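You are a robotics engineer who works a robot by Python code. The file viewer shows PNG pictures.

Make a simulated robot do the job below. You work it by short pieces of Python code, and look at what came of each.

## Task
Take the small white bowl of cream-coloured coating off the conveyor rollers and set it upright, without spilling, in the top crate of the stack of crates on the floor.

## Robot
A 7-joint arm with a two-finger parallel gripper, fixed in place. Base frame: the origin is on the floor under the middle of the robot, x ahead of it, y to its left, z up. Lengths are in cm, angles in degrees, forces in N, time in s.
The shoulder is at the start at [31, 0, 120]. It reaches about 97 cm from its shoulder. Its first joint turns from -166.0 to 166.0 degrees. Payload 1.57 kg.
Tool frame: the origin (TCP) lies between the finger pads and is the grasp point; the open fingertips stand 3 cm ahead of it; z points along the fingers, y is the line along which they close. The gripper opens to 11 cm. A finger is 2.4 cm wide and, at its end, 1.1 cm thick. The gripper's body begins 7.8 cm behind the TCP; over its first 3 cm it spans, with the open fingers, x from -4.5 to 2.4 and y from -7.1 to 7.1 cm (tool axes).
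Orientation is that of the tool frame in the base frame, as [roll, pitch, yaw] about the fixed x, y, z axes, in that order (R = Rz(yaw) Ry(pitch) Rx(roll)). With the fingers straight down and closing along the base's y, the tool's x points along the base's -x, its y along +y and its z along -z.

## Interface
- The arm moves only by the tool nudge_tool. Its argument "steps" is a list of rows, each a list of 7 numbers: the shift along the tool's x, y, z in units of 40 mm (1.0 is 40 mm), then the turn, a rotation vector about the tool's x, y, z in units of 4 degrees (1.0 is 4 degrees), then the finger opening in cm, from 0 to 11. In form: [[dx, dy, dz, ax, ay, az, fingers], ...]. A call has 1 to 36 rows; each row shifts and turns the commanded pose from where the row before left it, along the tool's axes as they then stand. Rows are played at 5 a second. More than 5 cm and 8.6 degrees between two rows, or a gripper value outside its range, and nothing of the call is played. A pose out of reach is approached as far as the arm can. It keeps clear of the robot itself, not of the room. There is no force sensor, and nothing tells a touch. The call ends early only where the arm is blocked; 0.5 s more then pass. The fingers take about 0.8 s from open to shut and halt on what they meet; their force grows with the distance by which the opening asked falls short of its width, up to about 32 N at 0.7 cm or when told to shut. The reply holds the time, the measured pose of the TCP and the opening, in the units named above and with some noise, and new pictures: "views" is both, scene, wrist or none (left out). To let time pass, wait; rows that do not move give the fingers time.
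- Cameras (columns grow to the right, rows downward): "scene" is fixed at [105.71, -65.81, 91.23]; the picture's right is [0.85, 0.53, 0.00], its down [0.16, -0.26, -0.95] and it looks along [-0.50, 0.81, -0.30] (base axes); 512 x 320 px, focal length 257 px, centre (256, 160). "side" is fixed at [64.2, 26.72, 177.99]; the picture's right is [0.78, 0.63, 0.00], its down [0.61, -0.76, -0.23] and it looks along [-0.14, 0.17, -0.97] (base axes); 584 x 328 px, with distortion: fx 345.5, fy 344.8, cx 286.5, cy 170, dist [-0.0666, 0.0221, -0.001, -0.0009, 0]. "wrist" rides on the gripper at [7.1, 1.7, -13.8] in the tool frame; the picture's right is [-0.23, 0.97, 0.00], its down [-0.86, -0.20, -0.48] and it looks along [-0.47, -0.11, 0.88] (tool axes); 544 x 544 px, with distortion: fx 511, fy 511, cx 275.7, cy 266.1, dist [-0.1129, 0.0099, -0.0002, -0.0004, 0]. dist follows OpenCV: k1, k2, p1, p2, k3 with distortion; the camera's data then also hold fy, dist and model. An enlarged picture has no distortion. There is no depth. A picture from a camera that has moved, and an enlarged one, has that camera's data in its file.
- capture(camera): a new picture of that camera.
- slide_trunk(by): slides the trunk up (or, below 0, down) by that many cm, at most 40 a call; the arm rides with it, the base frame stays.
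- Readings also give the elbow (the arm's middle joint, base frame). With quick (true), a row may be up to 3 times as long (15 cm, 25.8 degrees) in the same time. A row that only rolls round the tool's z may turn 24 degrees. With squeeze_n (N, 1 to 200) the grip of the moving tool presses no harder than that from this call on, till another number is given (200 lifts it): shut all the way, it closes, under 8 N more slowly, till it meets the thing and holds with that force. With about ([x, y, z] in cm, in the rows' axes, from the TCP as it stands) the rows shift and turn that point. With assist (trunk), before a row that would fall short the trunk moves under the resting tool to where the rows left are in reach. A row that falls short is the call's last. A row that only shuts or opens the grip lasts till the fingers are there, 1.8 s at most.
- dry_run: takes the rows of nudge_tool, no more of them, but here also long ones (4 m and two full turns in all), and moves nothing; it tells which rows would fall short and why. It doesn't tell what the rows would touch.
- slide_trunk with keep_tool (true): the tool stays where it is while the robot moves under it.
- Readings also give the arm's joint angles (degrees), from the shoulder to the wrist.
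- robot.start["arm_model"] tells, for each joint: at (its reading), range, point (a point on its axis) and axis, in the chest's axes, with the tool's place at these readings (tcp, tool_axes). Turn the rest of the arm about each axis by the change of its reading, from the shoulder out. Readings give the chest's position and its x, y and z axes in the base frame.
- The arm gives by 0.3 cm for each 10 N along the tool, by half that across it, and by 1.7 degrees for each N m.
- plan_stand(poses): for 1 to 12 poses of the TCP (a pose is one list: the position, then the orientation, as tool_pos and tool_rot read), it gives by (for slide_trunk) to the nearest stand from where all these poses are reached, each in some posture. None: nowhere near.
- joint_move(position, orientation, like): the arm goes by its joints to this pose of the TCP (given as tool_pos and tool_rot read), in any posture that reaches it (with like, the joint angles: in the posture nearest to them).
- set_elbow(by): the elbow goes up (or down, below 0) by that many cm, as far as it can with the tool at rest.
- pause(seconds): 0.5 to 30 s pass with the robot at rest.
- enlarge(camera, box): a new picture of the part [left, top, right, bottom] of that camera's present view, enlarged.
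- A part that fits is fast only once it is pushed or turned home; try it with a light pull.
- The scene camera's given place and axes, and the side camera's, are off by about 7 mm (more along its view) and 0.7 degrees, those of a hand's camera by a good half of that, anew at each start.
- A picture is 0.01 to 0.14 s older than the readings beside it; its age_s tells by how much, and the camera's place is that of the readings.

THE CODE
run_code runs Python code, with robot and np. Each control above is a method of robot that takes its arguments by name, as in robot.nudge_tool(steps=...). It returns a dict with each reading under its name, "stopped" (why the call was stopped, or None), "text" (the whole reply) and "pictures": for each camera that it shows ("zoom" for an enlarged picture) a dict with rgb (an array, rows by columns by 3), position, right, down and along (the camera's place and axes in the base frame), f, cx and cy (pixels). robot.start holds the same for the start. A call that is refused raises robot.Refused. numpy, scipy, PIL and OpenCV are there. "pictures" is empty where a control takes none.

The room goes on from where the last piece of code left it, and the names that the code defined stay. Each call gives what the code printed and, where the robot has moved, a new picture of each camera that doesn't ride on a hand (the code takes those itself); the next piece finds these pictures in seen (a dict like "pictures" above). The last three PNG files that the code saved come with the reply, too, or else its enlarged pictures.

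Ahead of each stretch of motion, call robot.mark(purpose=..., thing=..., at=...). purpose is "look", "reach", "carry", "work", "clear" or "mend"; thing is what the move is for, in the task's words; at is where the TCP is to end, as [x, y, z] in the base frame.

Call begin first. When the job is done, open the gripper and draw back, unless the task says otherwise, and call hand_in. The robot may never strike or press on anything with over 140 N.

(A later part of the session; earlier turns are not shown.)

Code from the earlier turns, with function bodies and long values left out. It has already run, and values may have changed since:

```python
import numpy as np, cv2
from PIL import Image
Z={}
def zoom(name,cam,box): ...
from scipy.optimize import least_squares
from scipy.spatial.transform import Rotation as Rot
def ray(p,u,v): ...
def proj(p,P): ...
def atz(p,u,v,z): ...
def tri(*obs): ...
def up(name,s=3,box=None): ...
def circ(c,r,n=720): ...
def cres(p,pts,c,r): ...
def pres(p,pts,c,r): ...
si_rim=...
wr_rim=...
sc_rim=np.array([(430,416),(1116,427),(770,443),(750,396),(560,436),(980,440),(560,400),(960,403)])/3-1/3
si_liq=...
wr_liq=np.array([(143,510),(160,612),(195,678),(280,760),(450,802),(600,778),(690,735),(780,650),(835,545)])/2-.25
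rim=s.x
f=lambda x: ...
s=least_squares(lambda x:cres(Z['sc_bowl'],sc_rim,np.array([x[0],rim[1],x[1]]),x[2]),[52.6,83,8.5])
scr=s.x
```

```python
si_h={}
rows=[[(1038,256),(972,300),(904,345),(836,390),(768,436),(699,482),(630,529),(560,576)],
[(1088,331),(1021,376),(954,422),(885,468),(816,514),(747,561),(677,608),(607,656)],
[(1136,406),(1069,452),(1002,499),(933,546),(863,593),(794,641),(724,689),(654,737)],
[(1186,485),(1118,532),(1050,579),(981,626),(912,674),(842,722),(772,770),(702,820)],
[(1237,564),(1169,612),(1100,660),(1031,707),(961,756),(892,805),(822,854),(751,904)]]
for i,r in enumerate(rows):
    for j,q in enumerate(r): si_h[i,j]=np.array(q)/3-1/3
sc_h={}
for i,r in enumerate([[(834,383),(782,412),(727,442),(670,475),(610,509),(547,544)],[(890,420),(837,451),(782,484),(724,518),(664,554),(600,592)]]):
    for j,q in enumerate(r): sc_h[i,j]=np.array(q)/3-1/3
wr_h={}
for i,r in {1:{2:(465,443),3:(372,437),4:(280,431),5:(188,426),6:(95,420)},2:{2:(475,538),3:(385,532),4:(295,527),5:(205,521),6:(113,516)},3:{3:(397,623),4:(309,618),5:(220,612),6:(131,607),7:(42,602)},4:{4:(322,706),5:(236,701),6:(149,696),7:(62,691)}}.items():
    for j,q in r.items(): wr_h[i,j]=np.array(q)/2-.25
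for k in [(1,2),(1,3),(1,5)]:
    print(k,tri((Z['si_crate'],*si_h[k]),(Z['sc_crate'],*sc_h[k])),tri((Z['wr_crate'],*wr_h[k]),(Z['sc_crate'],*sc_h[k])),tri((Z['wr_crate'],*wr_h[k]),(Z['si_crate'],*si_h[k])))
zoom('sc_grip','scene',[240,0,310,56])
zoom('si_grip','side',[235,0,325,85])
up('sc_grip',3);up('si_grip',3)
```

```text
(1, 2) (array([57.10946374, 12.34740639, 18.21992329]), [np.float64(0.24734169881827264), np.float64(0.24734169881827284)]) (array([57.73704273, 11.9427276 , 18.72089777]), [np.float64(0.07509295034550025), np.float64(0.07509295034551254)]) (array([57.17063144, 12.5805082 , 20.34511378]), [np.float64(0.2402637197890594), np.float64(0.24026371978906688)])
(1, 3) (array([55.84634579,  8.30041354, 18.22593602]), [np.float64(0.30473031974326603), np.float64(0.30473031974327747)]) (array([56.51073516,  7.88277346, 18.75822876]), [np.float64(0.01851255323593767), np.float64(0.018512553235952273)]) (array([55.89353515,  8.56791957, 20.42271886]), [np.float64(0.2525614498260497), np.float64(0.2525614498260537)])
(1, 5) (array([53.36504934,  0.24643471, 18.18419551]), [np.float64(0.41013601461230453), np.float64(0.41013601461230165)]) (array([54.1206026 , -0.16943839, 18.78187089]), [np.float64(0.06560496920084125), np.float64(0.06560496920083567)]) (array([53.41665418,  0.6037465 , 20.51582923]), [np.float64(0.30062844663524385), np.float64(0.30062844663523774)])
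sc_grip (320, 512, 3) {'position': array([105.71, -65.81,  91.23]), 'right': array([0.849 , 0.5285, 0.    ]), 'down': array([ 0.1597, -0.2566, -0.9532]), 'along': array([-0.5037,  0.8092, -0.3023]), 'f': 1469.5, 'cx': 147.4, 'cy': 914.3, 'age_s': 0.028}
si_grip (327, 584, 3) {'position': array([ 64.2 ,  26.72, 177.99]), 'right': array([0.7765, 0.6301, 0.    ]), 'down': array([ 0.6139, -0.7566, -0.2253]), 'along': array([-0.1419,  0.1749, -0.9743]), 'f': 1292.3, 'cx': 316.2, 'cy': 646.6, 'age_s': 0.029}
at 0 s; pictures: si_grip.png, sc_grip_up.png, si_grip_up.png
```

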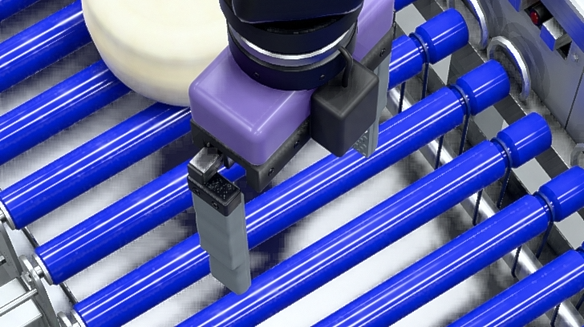

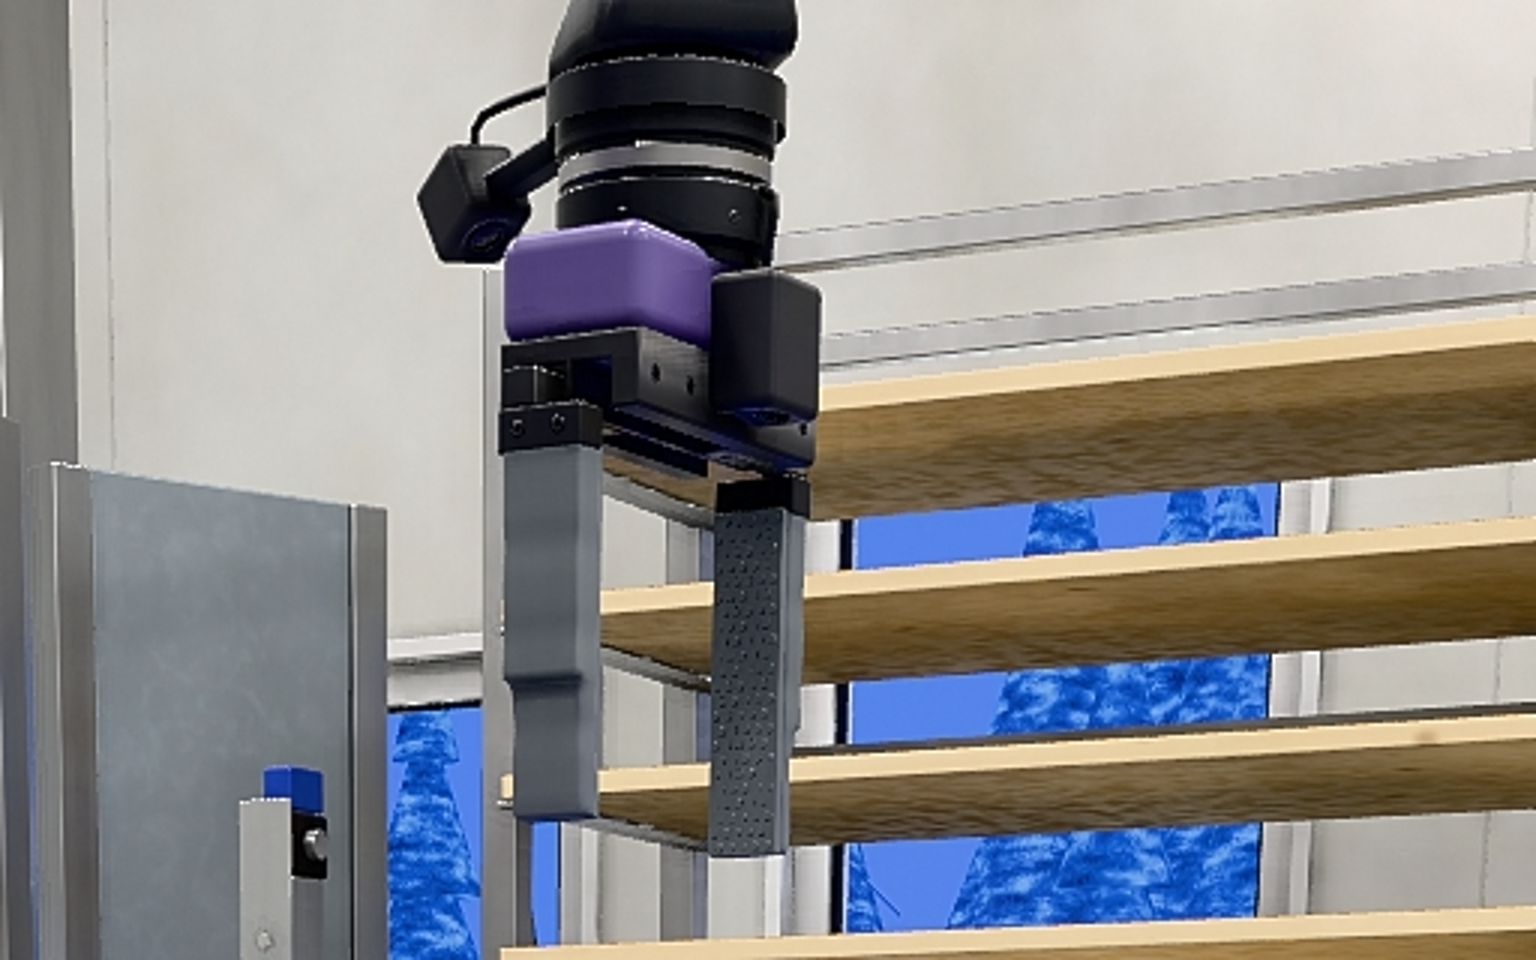

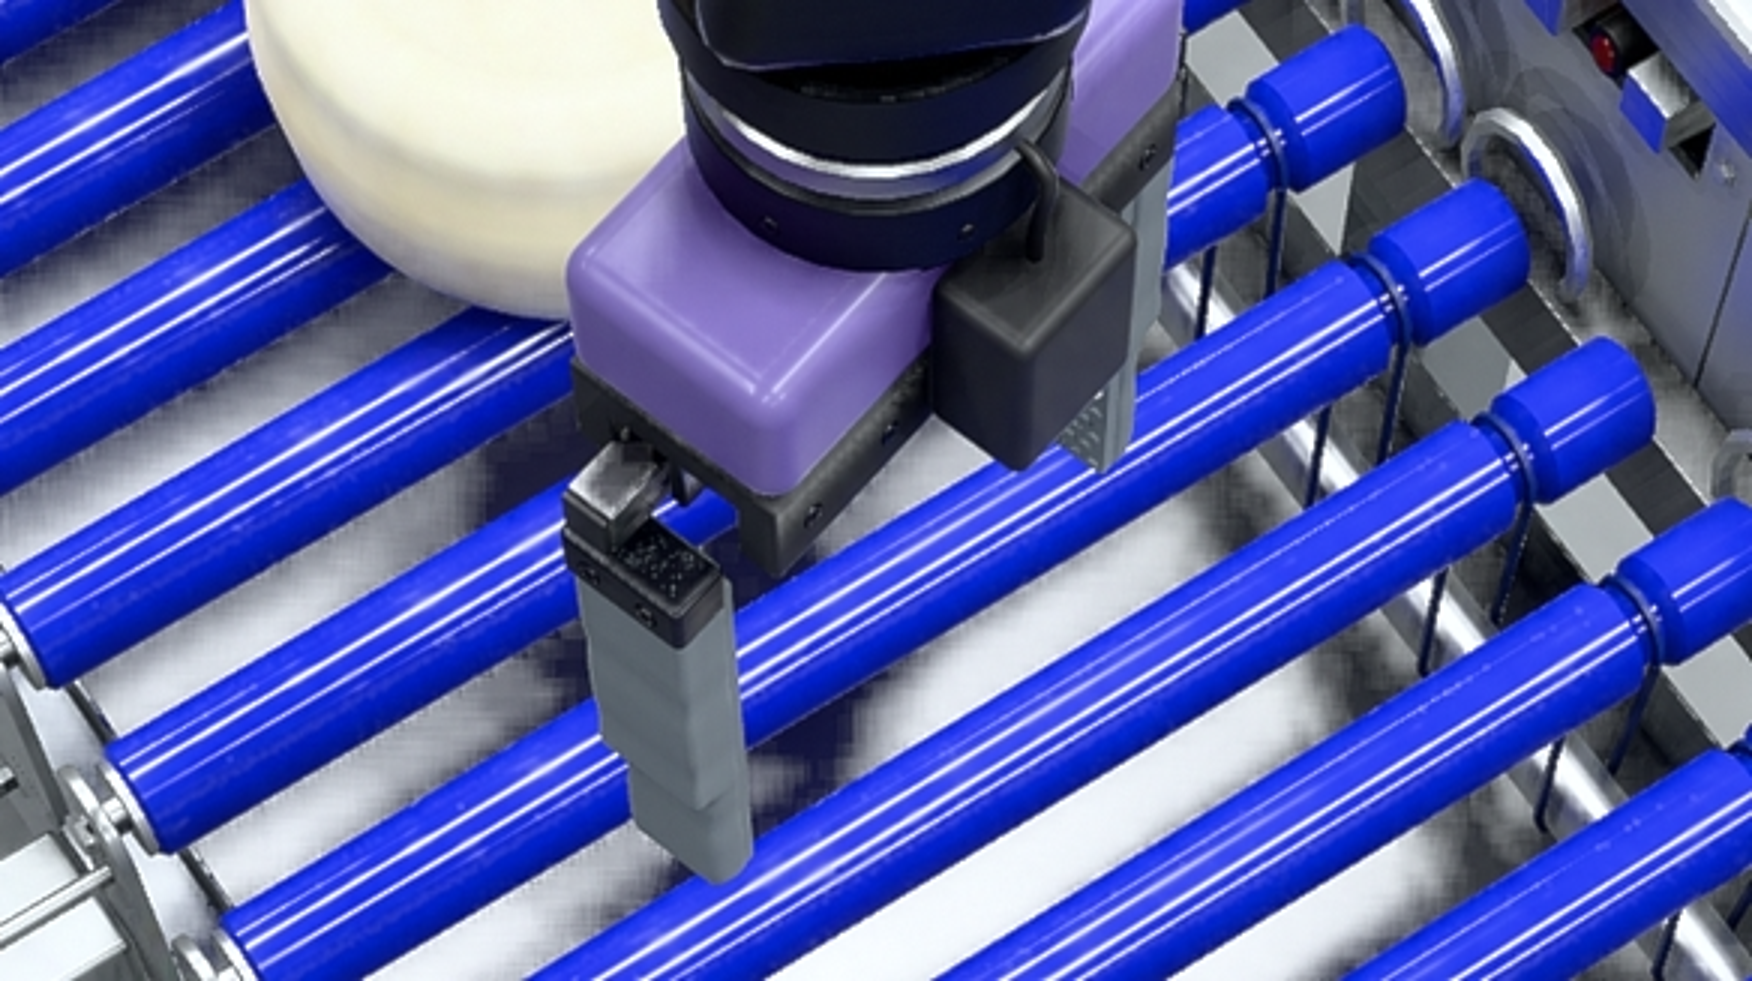

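```python
def RT(rot): return Rot.from_euler('xyz',rot,degrees=True).as_matrix()
tp=np.array([35.35,59.78,109.95]);tR=RT([180,0,179.9])
def T(p): return tp+tR@np.array(p)
for n in ['sc_grip','si_grip']:
    print(n,proj(Z[n],[T([0,5.5,3]),T([0,-6.6,3]),T([-1.1,5.5,3]),T([1.1,5.5,3]),T([-1.1,-6.6,3]),T([1.1,-6.6,3])])*3+1)
print(proj(Z['wr_bowl'],[T([1.1,5.5,3]),T([-1.1,5.5,3])])*2+.5,proj(Z['wr_crate'],[T([1.1,-5.5,3]),T([-1.1,-5.5,3])])*2+.5)
def adj(p,d):
    q=dict(p);Rm=Rot.from_rotvec(np.radians(d[3:6])).as_matrix()
    q['position']=p['position']+d[:3]
    for k in ['right','down','along']: q[k]=Rm@p[k]
    return q
def grid(g,i,j):
    a=np.radians(g[3]);e1=np.array([np.cos(a),np.sin(a),0]);e2=np.array([np.sin(a),-np.cos(a),0])
    return g[:3]+e1*(3.5-j)*g[4]+e2*(i-2)*g[5]
def res(x):
    D={'sc':x[0:6],'si':x[6:12],'wr':x[12:18]};g=x[18:24];rm=x[24:28]
    C=lambda n:adj(Z[n],D[n[:2]])
    r=[D['sc'][:3]/.5,D['sc'][3:]/.45,D['si'][:3]/.5,D['si'][3:]/.45,D['wr'][:3]/.3,D['wr'][3:]/.27]
    for n,H in [('sc_crate',sc_h),('si_crate',si_h),('wr_crate',wr_h)]:
        c=C(n)
        r.append((proj(c,[grid(g,*k) for k in H])-np.array(list(H.values()))).ravel()/0.8)
    r.append(pres(C('si_bowl'),si_rim,rm[:3],rm[3])/.07);r.append(pres(C('wr_bowl'),wr_rim,rm[:3],rm[3])/.07)
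    r.append(cres(C('sc_bowl'),sc_rim,rm[:3],rm[3])/.08)
    r.append((proj(C('sc_grip'),[T([0,5.5,3]),T([0,-6.6,3])])-(np.array([(743,855),(550,819)])-1)/3).ravel()/1.5)
    r.append((proj(C('si_grip'),[T([-1.1,5.5,3]),T([0,-6.6,3])])-(np.array([(1100,472),(674,852)])-1)/3).ravel()/2.5)
    r.append((proj(C('wr_bowl'),[T([0,5.5,3])])-(np.array([(702,212)]))/2).ravel()/10)
    r.append((proj(C('wr_crate'),[T([0,-5.5,3])])-(np.array([(663,732)]))/2).ravel()/10)
    return np.concatenate(r)
x0=np.r_[np.zeros(18),60,5,18.5,73,4.2,4.2,53,66.7,84,8.45]
s=least_squares(res,x0,diff_step=None,x_scale=1.0)
np.set_printoptions(precision=2,suppress=True,linewidth=150)
X=s.x;print(X[:6],X[6:12],X[12:18],X[18:24],X[24:],s.cost)
print(np.sqrt(np.diag(np.linalg.inv(s.jac.T@s.jac))))
print(s.fun[-12:],s.fun[-20:-12])
D={'sc':X[0:6],'si':X[6:12],'wr':X[12:18]}
C=lambda n:adj(Z[n],D[n[:2]])
```

```text
sc_grip [[751.15916628 814.41215738]
 [552.24192367 773.47055437]
 [782.60958779 812.2429723 ]
 [719.96325906 816.5637882 ]
 [585.25123839 770.95362053]
 [519.52022466 775.96555775]]
si_grip [[1041.71858128  445.54359363]
 [ 664.14517217  859.75007396]
 [1083.28804231  475.4550983 ]
 [1000.31126325  415.74875973]
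 [ 706.08472546  891.30727502]
 [ 622.37363222  828.31929368]]
[[670.66720495  31.01993561]
 [695.8065692  301.79507415]] [[617.41293963 559.6443191 ]
 [717.27458267 801.93314144]]
[-0.16 -0.38  1.08 -0.02  0.07 -0.21] [-0.11  0.   -0.27  0.11 -0.11  0.5 ] [-0.28 -0.13 -0.19  0.18  0.11  0.09] [59.89  5.11 19.04 73.15  4.22  4.75] [52.65 66.76 84.14  8.44] 16.728034438924457
[0.42 0.44 0.35 0.15 0.17 0.16 0.3  0.29 0.28 0.15 0.17 0.19 0.11 0.09 0.14 0.14 0.15 0.18 0.3  0.27 0.36 0.19 0.01 0.02 0.11 0.11 0.12 0.03]
[-0.16 -0.12 -1.12 -0.48 -0.19  0.18  0.07  0.38 -0.03  0.21  0.96 -0.18] [0.8  0.18 0.98 1.29 0.74 0.66 0.87 0.59]
at 0 s; pictures: none, as the robot has not moved
```

```python
u3=lambda *q:(np.array(q)-1)/3
print('crate corners')
for a,b in [((833,100),(1040,112)),((1215,300),(1372,630)),((265,352),(355,565))]:
    print(tri((C('sc_crate'),*u3(*a)),(C('si_crate'),*u3(*b))))
S0={k:adj(robot.start['pictures'][k],D[k[:2]]) for k in ['scene','side']}
print('near corner',atz(C('sc_crate'),*u3(615,692),34.5))
print('roller ends')
for q in [(520,35),(635,210),(735,350),(830,495),(900,600),(1012,765),(1135,945)]:
    print(atz(S0['side'],*u3(*q),76.5))
# rail: intersect planes from two views
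def plane(p,a,b):
    o,d1=ray(p,*a);_,d2=ray(p,*b);n=np.cross(d1,d2);return o,n/np.linalg.norm(n)
o,n=plane(S0['scene'],u3(700,385),u3(1400,556))
for q in [(440,25),(620,320),(830,650),(1040,980)]:
    oo,d=ray(S0['side'],*u3(*q));t=((o-oo)@n)/(d@n);print('rail',oo+t*d)
print('far wall',[atz(S0['side'],*u3(*q),88) for q in [(1080,30),(1330,380),(1700,850)]])
print('cheese',atz(S0['side'],*u3(735,10),85),atz(S0['side'],*u3(760,80),80))
print('base corners',tri((S0['scene'],*u3(455,885)),(S0['side'],*u3(492,893))),atz(S0['side'],*u3(712,648),20))
print('bracket',[atz(S0['side'],*u3(*q),72) for q in [(525,293),(555,338)]])
zoom('sc_top','scene',[0,0,256,160]);up('sc_top',3)
zoom('si_left','side',[0,0,292,328]);up('si_left',3)
```

```text
crate corners
(array([51.63, 27.61, 34.5 ]), [np.float64(0.0314058510439423), np.float64(0.03140585104393203)])
(array([78.97, 19.25, 34.66]), [np.float64(0.14211532875051186), np.float64(0.14211532875048694)])
(array([40.53, -8.84, 34.27]), [np.float64(0.08295631392715186), np.float64(0.0829563139271479)])
near corner [ 68.21 -17.63  34.5 ]
roller ends
[-16.23  63.31  76.5 ]
[ 9.24 55.24 76.5 ]
[28.33 49.93 76.5 ]
[45.97 44.28 76.5 ]
[58.12 40.5  76.5 ]
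[76.42 34.95 76.5 ]
[95.46 29.24 76.5 ]
rail [-32.49  61.34  67.34]
rail [12.44 46.41 67.29]
rail [55.2  32.86 67.04]
rail [92.96 20.72 66.87]
far wall [array([36.29, 95.76, 88.  ]), array([76.77, 80.4 , 88.  ]), array([126.02,  65.81,  88.  ])]
cheese [ 6.02 76.77 85.  ] [10.95 74.42 80.  ]
base corners (array([ 35.95, -23.83,  19.17]), [np.float64(0.275021106599334), np.float64(0.2750211065993303)]) [37.44 24.27 20.  ]
bracket [array([ 4.23, 41.22, 72.  ]), array([10.54, 39.47, 72.  ])]
sc_top (320, 512, 3) {'position': array([105.71, -65.81,  91.23]), 'right': array([0.85, 0.53, 0.  ]), 'down': array([ 0.16, -0.26, -0.95]), 'along': array([-0.5 ,  0.81, -0.3 ]), 'f': 514.3, 'cx': 512.0, 'cy': 320.0, 'age_s': 0.028}
si_left (327, 584, 3) {'position': array([ 64.2 ,  26.72, 177.99]), 'right': array([0.78, 0.63, 0.  ]), 'down': array([ 0.61, -0.76, -0.23]), 'along': array([-0.14,  0.17, -0.97]), 'f': 329.3, 'cx': 304.7, 'cy': 169.1, 'age_s': 0.029}
at 0 s; pictures: sc_top_up.png, si_left.png, si_left_up.png
```

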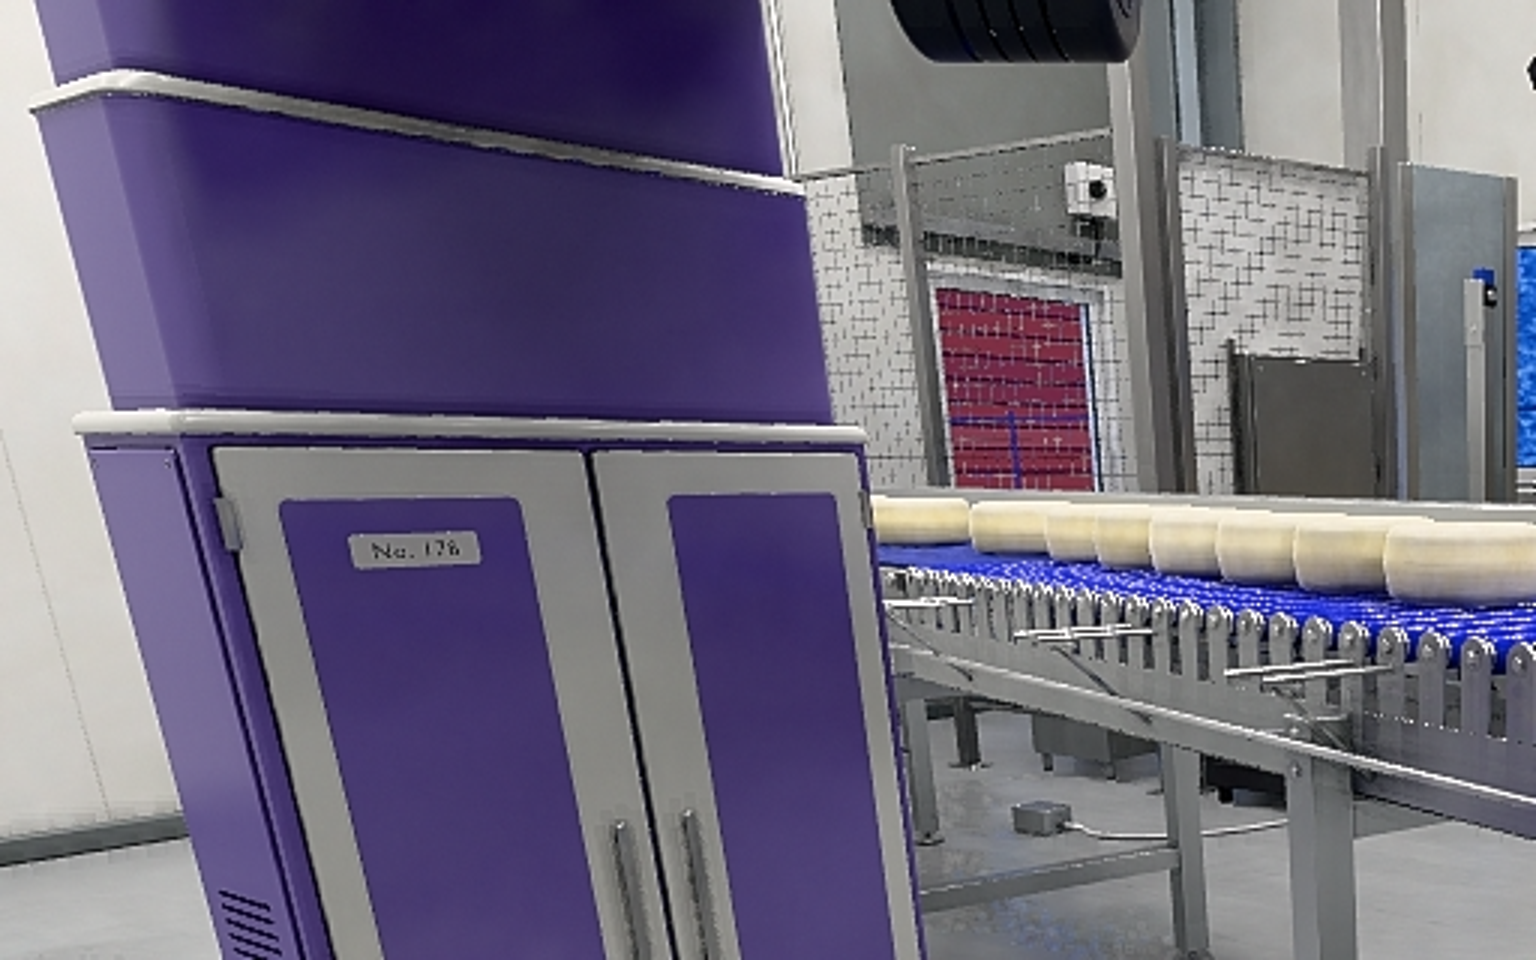

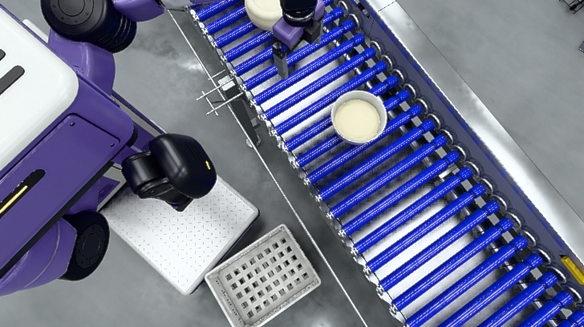

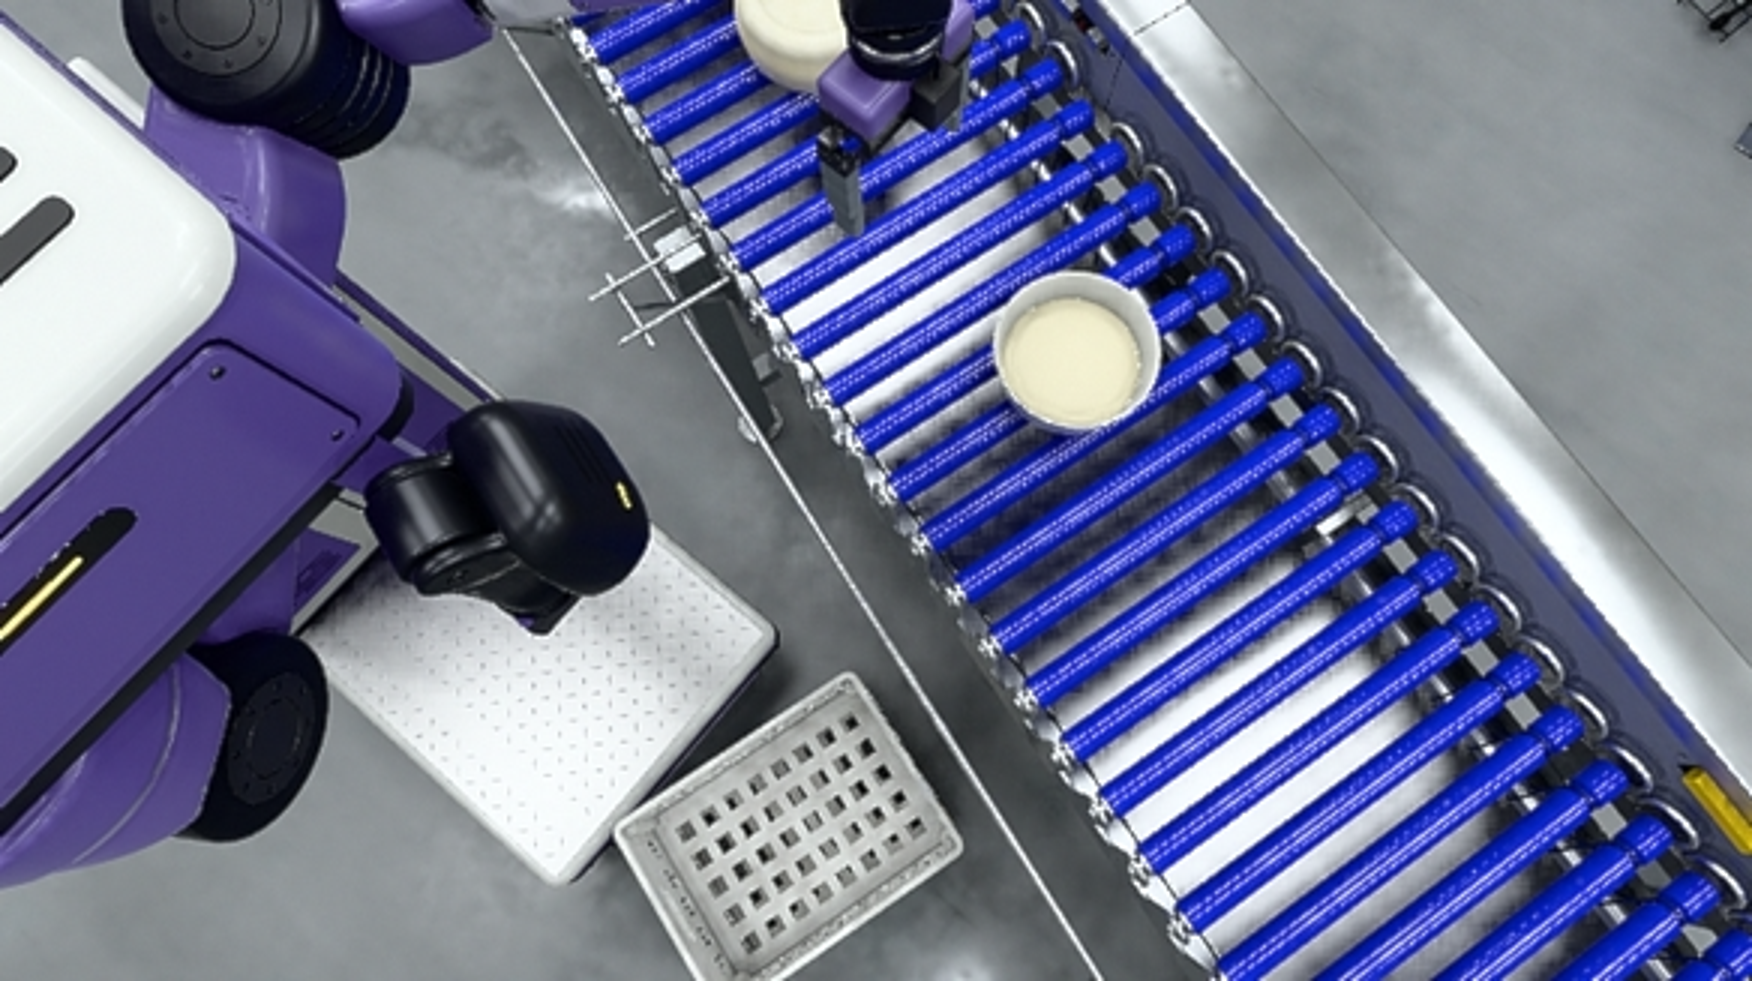

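```python
from scipy.spatial.transform import Slerp
AM=robot.start['arm_model']
def fk(q,chest):
    Rm=np.eye(3);t=np.zeros(3);pts=[]
    for i in range(7):
        p=np.array(AM['point'][i]);a=np.array(AM['axis'][i]);a=a/np.linalg.norm(a)
        pts.append(Rm@p+t+chest)
        Ri=Rot.from_rotvec(a*np.radians(q[i]-AM['at'][i])).as_matrix()
        t=t+Rm@(p-Ri@p);Rm=Rm@Ri
    return Rm@np.array(AM['tcp'])+t+chest,Rm@np.array(AM['tool_axes']).T,np.array(pts)
def toolR(az,tilt):
    # az: direction of the tool's y (from the gripped wall to the bowl's centre); fingers lean to the centre by tilt
    a=np.radians(az);t=np.radians(tilt);e=np.array([np.cos(a),np.sin(a),0]);k=np.array([0,0,1.])
    z=-k*np.cos(t)+e*np.sin(t);y=e*np.cos(t)+k*np.sin(t)
    return np.stack([np.cross(y,z),y,z],1)
def eul(Rm): return Rot.from_matrix(Rm).as_euler('xyz',degrees=True)
def rows_from(P0,R0,poses):
    out=[];p,Rm=np.array(P0,float),R0
    for P,Q,w in poses:
        d=Rm.T@(np.array(P)-p)/4;rv=np.degrees(Rot.from_matrix(Rm.T@Q).as_rotvec())/4
        out.append([*map(float,d),*map(float,rv),float(w)]);p,Rm=np.array(P,float),Q
    return out
BC=X[24:27].copy();BR=X[27]
AZ=73.;TILT=11.3
e=np.array([np.cos(np.radians(AZ)),np.sin(np.radians(AZ)),0])
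RG=toolR(AZ,TILT)
G=BC-e*(BR-0.12)+RG[:,2]*0.2
print(G,eul(RG))
PL=np.array([59.9,5.1,19.04])+e*3-e*(BR-.12)+[0,0,6.1]+RG[:,2]*0.2
print(PL)
P0=np.array(robot.start['tool_pos']);R0=RT(robot.start['tool_rot'])
way=[(G-RG[:,2]*8,RG,4),(G,RG,4),(G+[0,0,6],RG,0),(np.array([57,22,90]),RG,0),(np.array([58.3,0,75]),RG,0),(np.array([58.3,0,50]),RG,0),(PL,RG,0)]
for n in [2,4,5,6,7]:
    r=robot.dry_run(steps=rows_from(P0,R0,way[:n]));print(n,r)
print(robot.plan_stand(poses=[[*map(float,PL),*map(float,eul(RG))]]))
print(robot.plan_stand(poses=[[*map(float,w[0]),*map(float,eul(RG))] for w in way]))
```

```text
[50.23 58.84 83.95] [168.7  -0.  163. ]
[58.36  0.05 24.94]
2 {'stopped': None, 'text': 'every row is in reach', 'every row is in reach': '', 'pictures': {}}
4 {'stopped': None, 'text': 'would fall short: row 4 (row 4: joint 6, 7 at its end (1 is at the shoulder); short by 10.0 cm and 0.0 degrees; another posture of the arm reaches the last pose; with assist the robot looks for a place from which the rows are in reach)', 'would fall short': 'row 4 (row 4: joint 6, 7 at its end (1 is at the shoulder); short by 10.0 cm and 0.0 degrees; another posture of the arm reaches the last pose; with assist the robot looks for a place from which the rows are in reach)', 'pictures': {}}
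5 {'stopped': None, 'text': 'would fall short: row 4, 5 (row 4: joint 6, 7 at its end (1 is at the shoulder); short by 10.0 cm and 0.0 degrees; another posture of the arm reaches the last pose; with assist the robot looks for a place from which the rows are in reach)', 'would fall short': 'row 4, 5 (row 4: joint 6, 7 at its end (1 is at the shoulder); short by 10.0 cm and 0.0 degrees; another posture of the arm reaches the last pose; with assist the robot looks for a place from which the rows are in reach)', 'pictures': {}}
6 {'stopped': None, 'text': 'would fall short: row 4, 5, 6 (row 4: joint 6, 7 at its end (1 is at the shoulder); short by 10.0 cm and 0.0 degrees; another posture of the arm reaches the last pose; with assist the robot looks for a place from which the rows are in reach)', 'would fall short': 'row 4, 5, 6 (row 4: joint 6, 7 at its end (1 is at the shoulder); short by 10.0 cm and 0.0 degrees; another posture of the arm reaches the last pose; with assist the robot looks for a place from which the rows are in reach)', 'pictures': {}}
7 {'stopped': None, 'text': 'would fall short: row 4, 5, 6, 7 (row 4: joint 6, 7 at its end (1 is at the shoulder); short by 10.0 cm and 0.0 degrees; the last pose is in reach with the trunk moved by -10.0 cm; with assist the robot looks for a place from which the rows are in reach)', 'would fall short': 'row 4, 5, 6, 7 (row 4: joint 6, 7 at its end (1 is at the shoulder); short by 10.0 cm and 0.0 degrees; the last pose is in reach with the trunk moved by -10.0 cm; with assist the robot looks for a place from which the rows are in reach)', 'pictures': {}}
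{'stopped': None, 'text': 'by: -20.0', 'by': -20.0, 'pictures': {}}
{'stopped': None, 'text': 'by: -10.0', 'by': -10.0, 'pictures': {}}
at 0 s; pictures: scene, side
```

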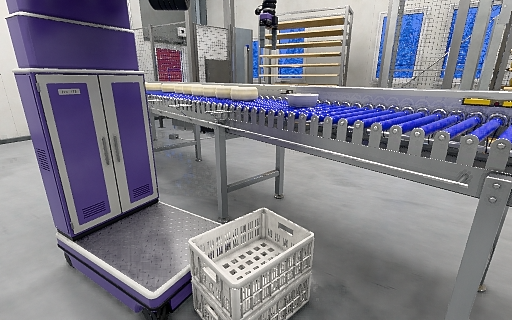

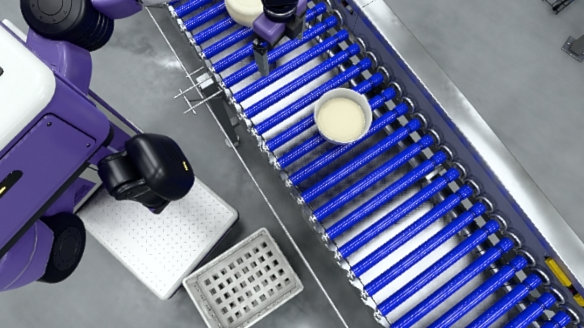

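```python
LO=np.array(AM['range'])[:,0];HI=np.array(AM['range'])[:,1]
def ik(q,P,Q,chest,it=12):
    q=np.array(q,float)
    for _ in range(it):
        p,Rm,_p=fk(q,chest)
        err=np.r_[P-p,np.degrees(Rot.from_matrix(Q@Rm.T).as_rotvec())*.5]
        if np.abs(err).max()<.02: break
        J=np.zeros((6,7))
        for i in range(7):
            dq=q.copy();dq[i]+=.01;p2,R2,_p=fk(dq,chest)
            J[:,i]=np.r_[p2-p,np.degrees(Rot.from_matrix(R2@Rm.T).as_rotvec())*.5]/.01
        q+=J.T@np.linalg.solve(J@J.T+1e-3*np.eye(6),err)
    return q,np.abs(err).max()
def sim(way,q0,chest0,n=8,show=True):
    q=np.array(q0,float);p,Rm,_=fk(q,chest0);ch=np.array(chest0,float)
    for W in way:
        P,Q=W[0],W[1];dz=W[3] if len(W)>3 else 0
        sl=Slerp([0,1],Rot.from_matrix([Rm,Q]))
        for s_ in np.linspace(0,1,n+1)[1:]:
            q,er=ik(q,p+(P-p)*s_,sl(s_).as_matrix(),ch+[0,0,dz*s_])
        ch=ch+[0,0,dz];p,Rm=np.array(P,float),Q
        pts=fk(q,ch)[2]
        if show: print('  ',np.round(P),np.round(q),'elbow',np.round(pts[3]),'wrist',np.round(pts[5]),round(er,2),'LIM' if ((q<LO)|(q>HI)).any() else '')
    return q
q0=robot.start['joint angles'];ch0=np.array(robot.start['chest position'])
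def ee(az): return np.array([np.cos(np.radians(az)),np.sin(np.radians(az)),0])
def hold(c,az,sg):
    # c: rim centre; sg=+1: -y finger outside, sg=-1: +y finger outside
    Q=toolR(az,sg*TILT);return np.array(c)-sg*ee(az)*(BR-.12)+Q[:,2]*.2,Q
CR=np.array([59.9,5.1,19.04])
def mk(az1,az2,sg,dz=-20):
    G,Q=hold(BC,az1,sg)
    cen=CR+sg*ee(az2)*3.5
    way=[(G-Q[:,2]*8,Q,4),(G,Q,4),(G+[0,0,5],Q,0)]
    way.append((*hold([58,35,89],(az1+az2)/2,sg),0))
    way.append((*hold([cen[0],cen[1],84],az2,sg),0))
    way.append((*hold([cen[0],cen[1],62],az2,sg),0))
    way.append((*hold([cen[0],cen[1],62+dz],az2,sg),0,dz))
    way.append((*hold(cen+[0,0,6.1],az2,sg),0))
    return way
for az1,az2,sg in [(73,73,1),(20,-107,1),(-20,-107,1),(0,-107,-1),(-40,-107,-1),(-107,-107,-1),(60,-17,1),(60,38,1)]:
    print(az1,az2,sg);way=mk(az1,az2,sg);sim(way,q0,ch0)
    print(robot.dry_run(steps=rows_from(P0,R0,[w[:3] for w in way[:6]]))['text'])
```

```text
] 0.0 LIM
   [59.  1. 84.] [ -60.   75.  111.  145.  119.  101. -250.] elbow [ 52.  30. 109.] wrist [ 57.  -4. 108.] 0.0 LIM
   [59.  1. 62.] [ -60.   61.  136.  119.  145.   82. -244.] elbow [49. 26. 99.] wrist [57. -4. 86.] 0.0 LIM
   [59.  1. 42.] [ -60.   61.  136.  119.  145.   82. -244.] elbow [49. 26. 79.] wrist [57. -4. 66.] 0.0 LIM
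   [59.  1. 25.] [ -55.   46.  141.   87.  152.   63. -240.] elbow [48. 19. 72.] wrist [57. -4. 49.] 0.0 LIM
would fall short: row 4, 5, 6 (row 4: joint 6, 7 at its end (1 is at the shoulder); short by 4.0 cm and 0.0 degrees; another posture of the arm reaches the last pose; with assist the robot looks for a place from which the rows are in reach)
20 -107 1
   [43. 63. 92.] [-117.   88.   95.   73.   85.   74.  -65.] elbow [ 17.  36. 119.] wrist [ 39.  62. 116.] 0.0 
   [45. 64. 84.] [-113.   82.   98.   67.   89.   69.  -63.] elbow [ 20.  36. 114.] wrist [ 40.  62. 108.] 0.01 
   [45. 64. 89.] [-114.   86.   96.   70.   87.   73.  -65.] elbow [ 19.  36. 117.] wrist [ 40.  62. 113.] 0.0 
   [52. 41. 89.] [-119.   86.   99.  109.   87.   76.  -36.] elbow [ 16.  35. 117.] wrist [ 49.  44. 113.] 0.0 
   [61. 10. 84.] [-85.  80. 107. 131.  99.  78. -30.] elbow [ 38.  37. 112.] wrist [ 63.  14. 108.] 0.0 
   [61. 10. 62.] [-83.  63. 127. 107. 118.  64. -20.] elbow [ 38.  32. 101.] wrist [63. 14. 86.] 0.0 
   [61. 10. 42.] [-83.  63. 127. 107. 118.  64. -20.] elbow [38. 32. 81.] wrist [63. 14. 66.] 0.0 
   [61. 10. 25.] [-76.  47. 130.  75. 119.  49.  -5.] elbow [40. 25. 72.] wrist [63. 14. 49.] 0.0 
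every row is in reach
-20 -107 1
   [43. 70. 92.] [-90.  86.  90.  14.  80.  88.   7.] elbow [ 35.  38. 118.] wrist [ 39.  72. 116.] 0.03 
   [45. 70. 84.] [-88.  80.  90.  12.  81.  81.   8.] elbow [ 36.  37. 114.] wrist [ 40.  71. 108.] 0.34 
   [45. 70. 89.] [-88.  84.  90.  12.  80.  86.   7.] elbow [ 36.  38. 116.] wrist [ 40.  71. 113.] 0.05 
   [54. 42. 89.] [-113.   84.   96.  101.   86.   83.  -14.] elbow [ 20.  36. 116.] wrist [ 52.  47. 113.] 0.0 
   [61. 10. 84.] [-86.  77. 105. 131. 100.  82. -29.] elbow [ 37.  37. 110.] wrist [ 63.  14. 108.] 0.0 
   [61. 10. 62.] [-85.  60. 125. 107. 120.  67. -18.] elbow [37. 32. 99.] wrist [63. 14. 86.] 0.0 
   [61. 10. 42.] [-85.  60. 125. 107. 120.  67. -18.] elbow [37. 32. 79.] wrist [63. 14. 66.] 0.0 
   [61. 10. 25.] [-78.  45. 128.  75. 121.  51.  -3.] elbow [39. 24. 72.] wrist [63. 14. 49.] 0.0 
would fall short: row 2 (row 2: the arm is stretched; short by 1.0 cm and 0.0 degrees; another posture of the arm reaches the last pose; with assist the robot looks for a place from which the rows are in reach)
0 -107 -1
   [63. 67. 92.] [-69.  88. 102.  17.  89.  91. -38.] elbow [ 48.  34. 118.] wrist [ 65.  63. 116.] 4.54 
   [61. 67. 84.] [-71.  80.  87.  17. 106.  88. -38.] elbow [ 47.  34. 114.] wrist [ 64.  63. 108.] 4.39 
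   [61. 67. 89.] [-71.  82.  73.  19. 119.  94. -37.] elbow [ 47.  35. 116.] wrist [ 64.  64. 113.] 3.36 
   [63. 28. 89.] [-91.  64.  84. 119. 117. 117. -58.] elbow [ 34.  34. 104.] wrist [ 66.  25. 113.] 0.0 LIM
   [59.  1. 84.] [-66.  57. 104. 145. 127. 119. -58.] elbow [47. 27. 98.] wrist [ 57.  -4. 108.] 0.0 LIM
   [59.  1. 62.] [-72.  51. 132. 119. 152.  90. -51.] elbow [42. 26. 94.] wrist [57. -4. 86.] 0.0 
   [59.  1. 42.] [-72.  51. 132. 119. 152.  90. -51.] elbow [42. 26. 74.] wrist [57. -4. 66.] 0.0 
   [59.  1. 25.] [-67.  39. 137.  87. 159.  68. -47.] elbow [42. 19. 69.] wrist [57. -4. 49.] 0.0 
would fall short: row 1, 2, 3 (row 1: the arm would meet the robot's body; short by 16.1 cm and 43.0 degrees; another posture of the arm reaches the last pose; with assist the robot looks for a place from which the rows are in reach)
-40 -107 -1
   [60. 60. 92.] [-87.  92. 102.  59.  92.  85. -22.] elbow [ 36.  38. 121.] wrist [ 64.  57. 116.] 0.0 
   [59. 61. 84.] [-86.  86. 105.  54.  96.  79. -20.] elbow [ 37.  38. 116.] wrist [ 63.  58. 108.] 0.01 
   [59. 61. 89.] [-88.  90. 103.  57.  94.  82. -20.] elbow [ 36.  38. 119.] wrist [ 63.  58. 113.] 0.0 
   [60. 27. 89.] [-93.  94. 106. 128. 103.  84. -53.] elbow [ 33.  38. 122.] wrist [ 62.  22. 113.] 0.0 
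   [59.  1. 84.] [-57.  82. 114. 145. 118.  94. -74.] elbow [ 54.  29. 113.] wrist [ 57.  -4. 108.] 0.0 
   [59.  1. 62.] [-55.  65. 138. 119. 143.  78. -70.] elbow [ 52.  26. 101.] wrist [57. -4. 86.] 0.0 
   [59.  1. 42.] [-55.  65. 138. 119. 143.  78. -70.] elbow [52. 26. 81.] wrist [57. -4. 66.] 0.0 
   [59.  1. 25.] [-50.  49. 143.  87. 150.  60. -65.] elbow [50. 19. 73.] wrist [57. -4. 49.] 0.0 
every row is in reach
-107 -107 -1
   [50. 57. 92.] [-108.  108.  118.   91.   81.   55. -322.] elbow [ 23.  36. 130.] wrist [ 48.  53. 116.] 0.0 LIM
   [50. 59. 84.] [-105.  100.  123.   84.   85.   51. -321.] elbow [ 24.  37. 124.] wrist [ 49.  54. 108.] 0.01 LIM
   [50. 59. 89.] [-106.  104.  120.   87.   82.   54. -320.] elbow [ 24.  37. 128.] wrist [ 49.  54. 113.] 0.0 LIM
   [56. 27. 89.] [ -96.  113.  120.  138.  108.   58. -387.] elbow [ 30.  36. 133.] wrist [ 54.  23. 113.] 0.0 LIM
   [59.  1. 84.] [ -53.   90.  118.  145.  116.   85. -439.] elbow [ 57.  28. 118.] wrist [ 57.  -4. 108.] 0.0 LIM
   [59.  1. 62.] [ -49.   70.  141.  119.  141.   73. -436.] elbow [ 56.  25. 104.] wrist [57. -4. 86.] 0.0 LIM
   [59.  1. 42.] [ -49.   70.  141.  119.  141.   73. -436.] elbow [56. 25. 84.] wrist [57. -4. 66.] 0.0 LIM
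   [59.  1. 25.] [ -44.   52.  146.   87.  147.   57. -431.] elbow [53. 18. 74.] wrist [57. -4. 49.] 0.0 LIM
would fall short: row 1, 2, 3, 4, 5, 6 (row 1: the arm would meet the robot's body; short by 18.0 cm and 126.0 degrees; another posture of the arm reaches the last pose; with assist the robot looks for a place from which the rows are in reach)
60 -17 1
   [48. 58. 92.] [-116.   94.  101.   90.   93.   69. -125.] elbow [ 17.  36. 122.] wrist [ 45.  54. 116.] 0.0 
   [49. 60. 84.] [-113.   87.  106.   83.   97.   64. -123.] elbow [ 20.  36. 117.] wrist [ 46.  55. 108.] 0.01 
   [49. 60. 89.] [-114.   91.  103.   86.   94.   68. -123.] elbow [ 19.  36. 120.] wrist [ 46.  55. 113.] 0.0 
   [50. 32. 89.] [-123.   94.  107.  135.  106.   66. -127.] elbow [ 13.  34. 122.] wrist [ 46.  30. 113.] 0.0 
   [55.  6. 84.] [ -91.   80.  119.  153.  129.   79. -140.] elbow [ 34.  37. 112.] wrist [ 51.   8. 108.] 0.0 LIM
   [55.  6. 62.] [ -92.   63.  144.  124.  154.   62. -133.] elbow [ 32.  32. 100.] wrist [51.  8. 86.] 0.0 
   [55.  6. 42.] [ -92.   63.  144.  124.  154.   62. -133.] elbow [32. 32. 80.] wrist [51.  8. 66.] 0.0 
   [55.  6. 25.] [ -89.   48.  149.   92.  160.   44. -129.] elbow [33. 26. 72.] wrist [51.  8. 49.] 0.0 LIM
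would fall short: row 5, 6 (row 5: joint 4 at its end (1 is at the shoulder); short by 14.8 cm and 21.0 degrees; another posture of the arm reaches the last pose; with assist the robot looks for a place from which the rows are in reach)
60 38 1
   [48. 58. 92.] [-116.   94.  101.   90.   93.   69. -125.] elbow [ 17.  36. 122.] wrist [ 45.  54. 116.] 0.0 
   [49. 60. 84.] [-113.   87.  106.   83.   97.   64. -123.] elbow [ 20.  36. 117.] wrist [ 46.  55. 108.] 0.01 
   [49. 60. 89.] [-114.   91.  103.   86.   94.   68. -123.] elbow [ 19.  36. 120.] wrist [ 46.  55. 113.] 0.0 
   [53. 29. 89.] [-115.   93.  107.  140.  112.   74. -168.] elbow [ 18.  36. 121.] wrist [ 49.  25. 113.] 0.0 
   [56.  2. 84.] [ -71.   72.  116.  153.  130.  101. -211.] elbow [ 46.  33. 107.] wrist [ 52.  -1. 108.] 0.0 LIM
   [56.  2. 62.] [ -73.   60.  142.  124.  157.   78. -206.] elbow [42. 29. 98.] wrist [52. -1. 86.] 0.0 LIM
   [56.  2. 42.] [ -73.   60.  142.  124.  157.   78. -206.] elbow [42. 29. 78.] wrist [52. -1. 66.] 0.0 LIM
   [56.  2. 25.] [ -69.   46.  148.   92.  165.   59. -204.] elbow [42. 23. 71.] wrist [52. -1. 49.] 0.0 LIM
would fall short: row 5, 6 (row 5: joint 4, 7 at its end (1 is at the shoulder); short by 20.4 cm and 8.0 degrees; another posture of the arm reaches the last pose; with assist the robot looks for a place from which the rows are in reach)
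at 0 s; pictures: scene, side
```

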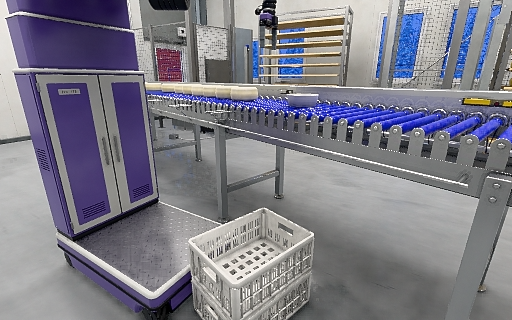

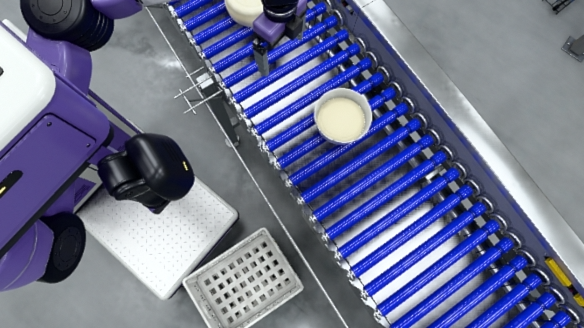

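```python
s=least_squares(lambda x:np.r_[pres(C('si_bowl'),si_liq,x[:3],x[3]),pres(C('wr_bowl'),wr_liq,x[:3],x[3])],[53,67,80,7]);print('liq',s.x,BC,BR)
for z,r in [(78.0,7.0),(78.1,7.1),(78.6,7.35)]:
    q=proj(C('sc_bowl'),circ([BC[0],BC[1],z],r))*3+1
    print(z,r,q[:,1].max(),q[q[:,0].argmin()],q[q[:,0].argmax()])
from scipy.interpolate import CubicSpline, PchipInterpolator
def sstep(t): t=np.clip(t,0,1);return t*t*(3-2*t)
def law(n,ramp=.3):
    t=(np.arange(n)+.5)/n
    v=np.minimum(sstep(t/ramp),sstep((1-t)/ramp))+.02
    return np.cumsum(v)/v.sum()
def bez(pts,n=400):
    from scipy.special import comb
    pts=np.array(pts,float);m=len(pts)-1;t=np.linspace(0,1,n)[:,None]
    return sum(comb(m,i)*t**i*(1-t)**(m-i)*pts[i] for i in range(m+1))
def along(curve,s):
    L=np.r_[0,np.cumsum(np.linalg.norm(np.diff(curve,axis=0),axis=1))]
    return np.stack([np.interp(s*L[-1],L,curve[:,k]) for k in range(3)],1),L[-1]
AZ1=30.;AZ2=-107.
cen=CR+ee(AZ2)*4
def carry(c0,c1,az1,az2,n=36):
    cv=bez([c0,c0+[0,-5,4],[c0[0]+4,30,c0[2]+2],[c1[0],c1[1]+2,c0[2]+3],[c1[0],c1[1],c0[2]+3],[c1[0],c1[1],c0[2]-8],c1])
    s=law(n,.22);Cs,L=along(cv,s)
    a=s/.8;a=np.clip(a,0,1);a=.5*a+.5*sstep(a)
    return Cs,az1+(az2-az1)*a,L
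Cs,azs,L=carry(BC+[0,0,4],np.array([cen[0],cen[1],49]),AZ1,AZ2);print(L)
G,RG=hold(BC,AZ1,1)
way=[(G-RG[:,2]*8,RG,4),(G,RG,4),(G+[0,0,4],RG,0)]+[(*hold(c,a,1),0) for c,a in zip(Cs,azs)]+[(*hold(cen+[0,0,6.1],AZ2,1),0)]
rr=np.array(rows_from(P0,R0,way))
print(np.linalg.norm(rr[3:-1,:3],axis=1)*4,np.linalg.norm(rr[3:-1,3:6],axis=1)*4)
sub=way[:3]+way[5:-1:3]+way[-1:]
sim(sub,q0,ch0+[0,0,-16],n=3)
print(robot.dry_run(steps=rows_from(P0,R0,[(w[0]+[0,0,16],w[1],w[2]) for w in sub]))['text'])
```

```text
liq [52.65 66.71 80.37  7.27] [52.65 66.76 84.14] 8.443479670160517
78.0 7.0 699.3175924708834 [481.03 666.16] [1043.75  675.09]
78.1 7.1 695.5457791999847 [477.22 662.11] [1048.12  671.36]
78.6 7.35 675.4910828874981 [468.03 642.23] [1059.76  651.21]
99.73304944362354
[0.1  0.36 0.79 1.31 1.84 2.3  2.61 2.73 2.67 2.61 2.57 2.57 2.6  2.67 2.77 2.89 3.02 3.16 3.3  3.43 3.53 3.6  3.64 3.63 3.61 3.59 3.54 3.53 3.5
 3.24 2.76 2.15 1.5  0.89 0.39 0.11] [0.09 0.35 0.81 1.49 2.37 3.42 4.51 5.44 5.99 6.43 6.8  7.1  7.32 7.48 7.56 7.57 7.52 7.39 7.18 6.91 6.57 6.15 5.67 5.11 4.48 3.78 1.52 0.   0.
 0.   0.   0.   0.   0.   0.   0.  ]
   [44. 62. 92.] [-118.  101.   87.   76.   78.   85.  -79.] elbow [ 17.  35. 111.] wrist [ 40.  59. 116.] 0.01 
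   [45. 63. 84.] [-116.   95.   91.   76.   83.   79.  -80.] elbow [ 18.  36. 107.] wrist [ 41.  60. 108.] 0.0 
   [45. 63. 88.] [-116.   98.   89.   75.   81.   82.  -80.] elbow [ 18.  36. 109.] wrist [ 41.  60. 112.] 0.02 
   [45. 62. 89.] [-117.   98.   88.   78.   80.   82.  -80.] elbow [ 17.  35. 110.] wrist [ 41.  59. 112.] 0.0 
   [46. 56. 90.] [-122.  100.   86.   90.   78.   83.  -80.] elbow [ 14.  34. 111.] wrist [ 41.  54. 114.] 0.0 
   [46. 48. 90.] [-127.   99.   83.  105.   76.   84.  -74.] elbow [ 11.  32. 111.] wrist [ 41.  48. 114.] 0.0 
   [47. 41. 90.] [-129.   98.   80.  116.   73.   85.  -64.] elbow [ 10.  32. 110.] wrist [ 43.  42. 114.] 0.0 
   [50. 33. 90.] [-125.   97.   78.  125.   70.   87.  -54.] elbow [ 12.  33. 110.] wrist [ 46.  36. 114.] 0.0 
   [53. 25. 89.] [-116.   97.   77.  133.   69.   87.  -48.] elbow [ 18.  35. 109.] wrist [ 51.  29. 113.] 0.0 
   [57. 16. 86.] [-102.   95.   81.  138.   72.   84.  -47.] elbow [ 27.  38. 108.] wrist [ 56.  20. 110.] 0.0 
   [60. 10. 77.] [-90.  88.  95. 138.  86.  81. -40.] elbow [ 35.  38. 103.] wrist [ 60.  15. 101.] 0.0 
   [61.  9. 67.] [-85.  80. 109. 131. 100.  77. -30.] elbow [38. 37. 96.] wrist [63. 14. 91.] 0.0 
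   [61.  9. 57.] [-84.  72. 120. 122. 112.  71. -27.] elbow [38. 35. 90.] wrist [63. 14. 80.] 0.0 
   [61.  9. 50.] [-83.  67. 125. 114. 116.  67. -23.] elbow [38. 34. 87.] wrist [63. 14. 74.] 0.0 
   [61.  9. 49.] [-83.  66. 126. 112. 117.  66. -23.] elbow [38. 33. 86.] wrist [63. 14. 73.] 0.0 
   [61.  9. 25.] [-71.  43. 129.  64. 116.  44.   0.] elbow [42. 22. 74.] wrist [63. 14. 49.] 0.0 
would fall short: row 9 (row 9: the arm would meet the robot's body; short by 0.5 cm and 1.0 degrees; another posture of the arm reaches the last pose; with assist the robot looks for a place from which the rows are in reach)
at 0 s; pictures: scene, side
```

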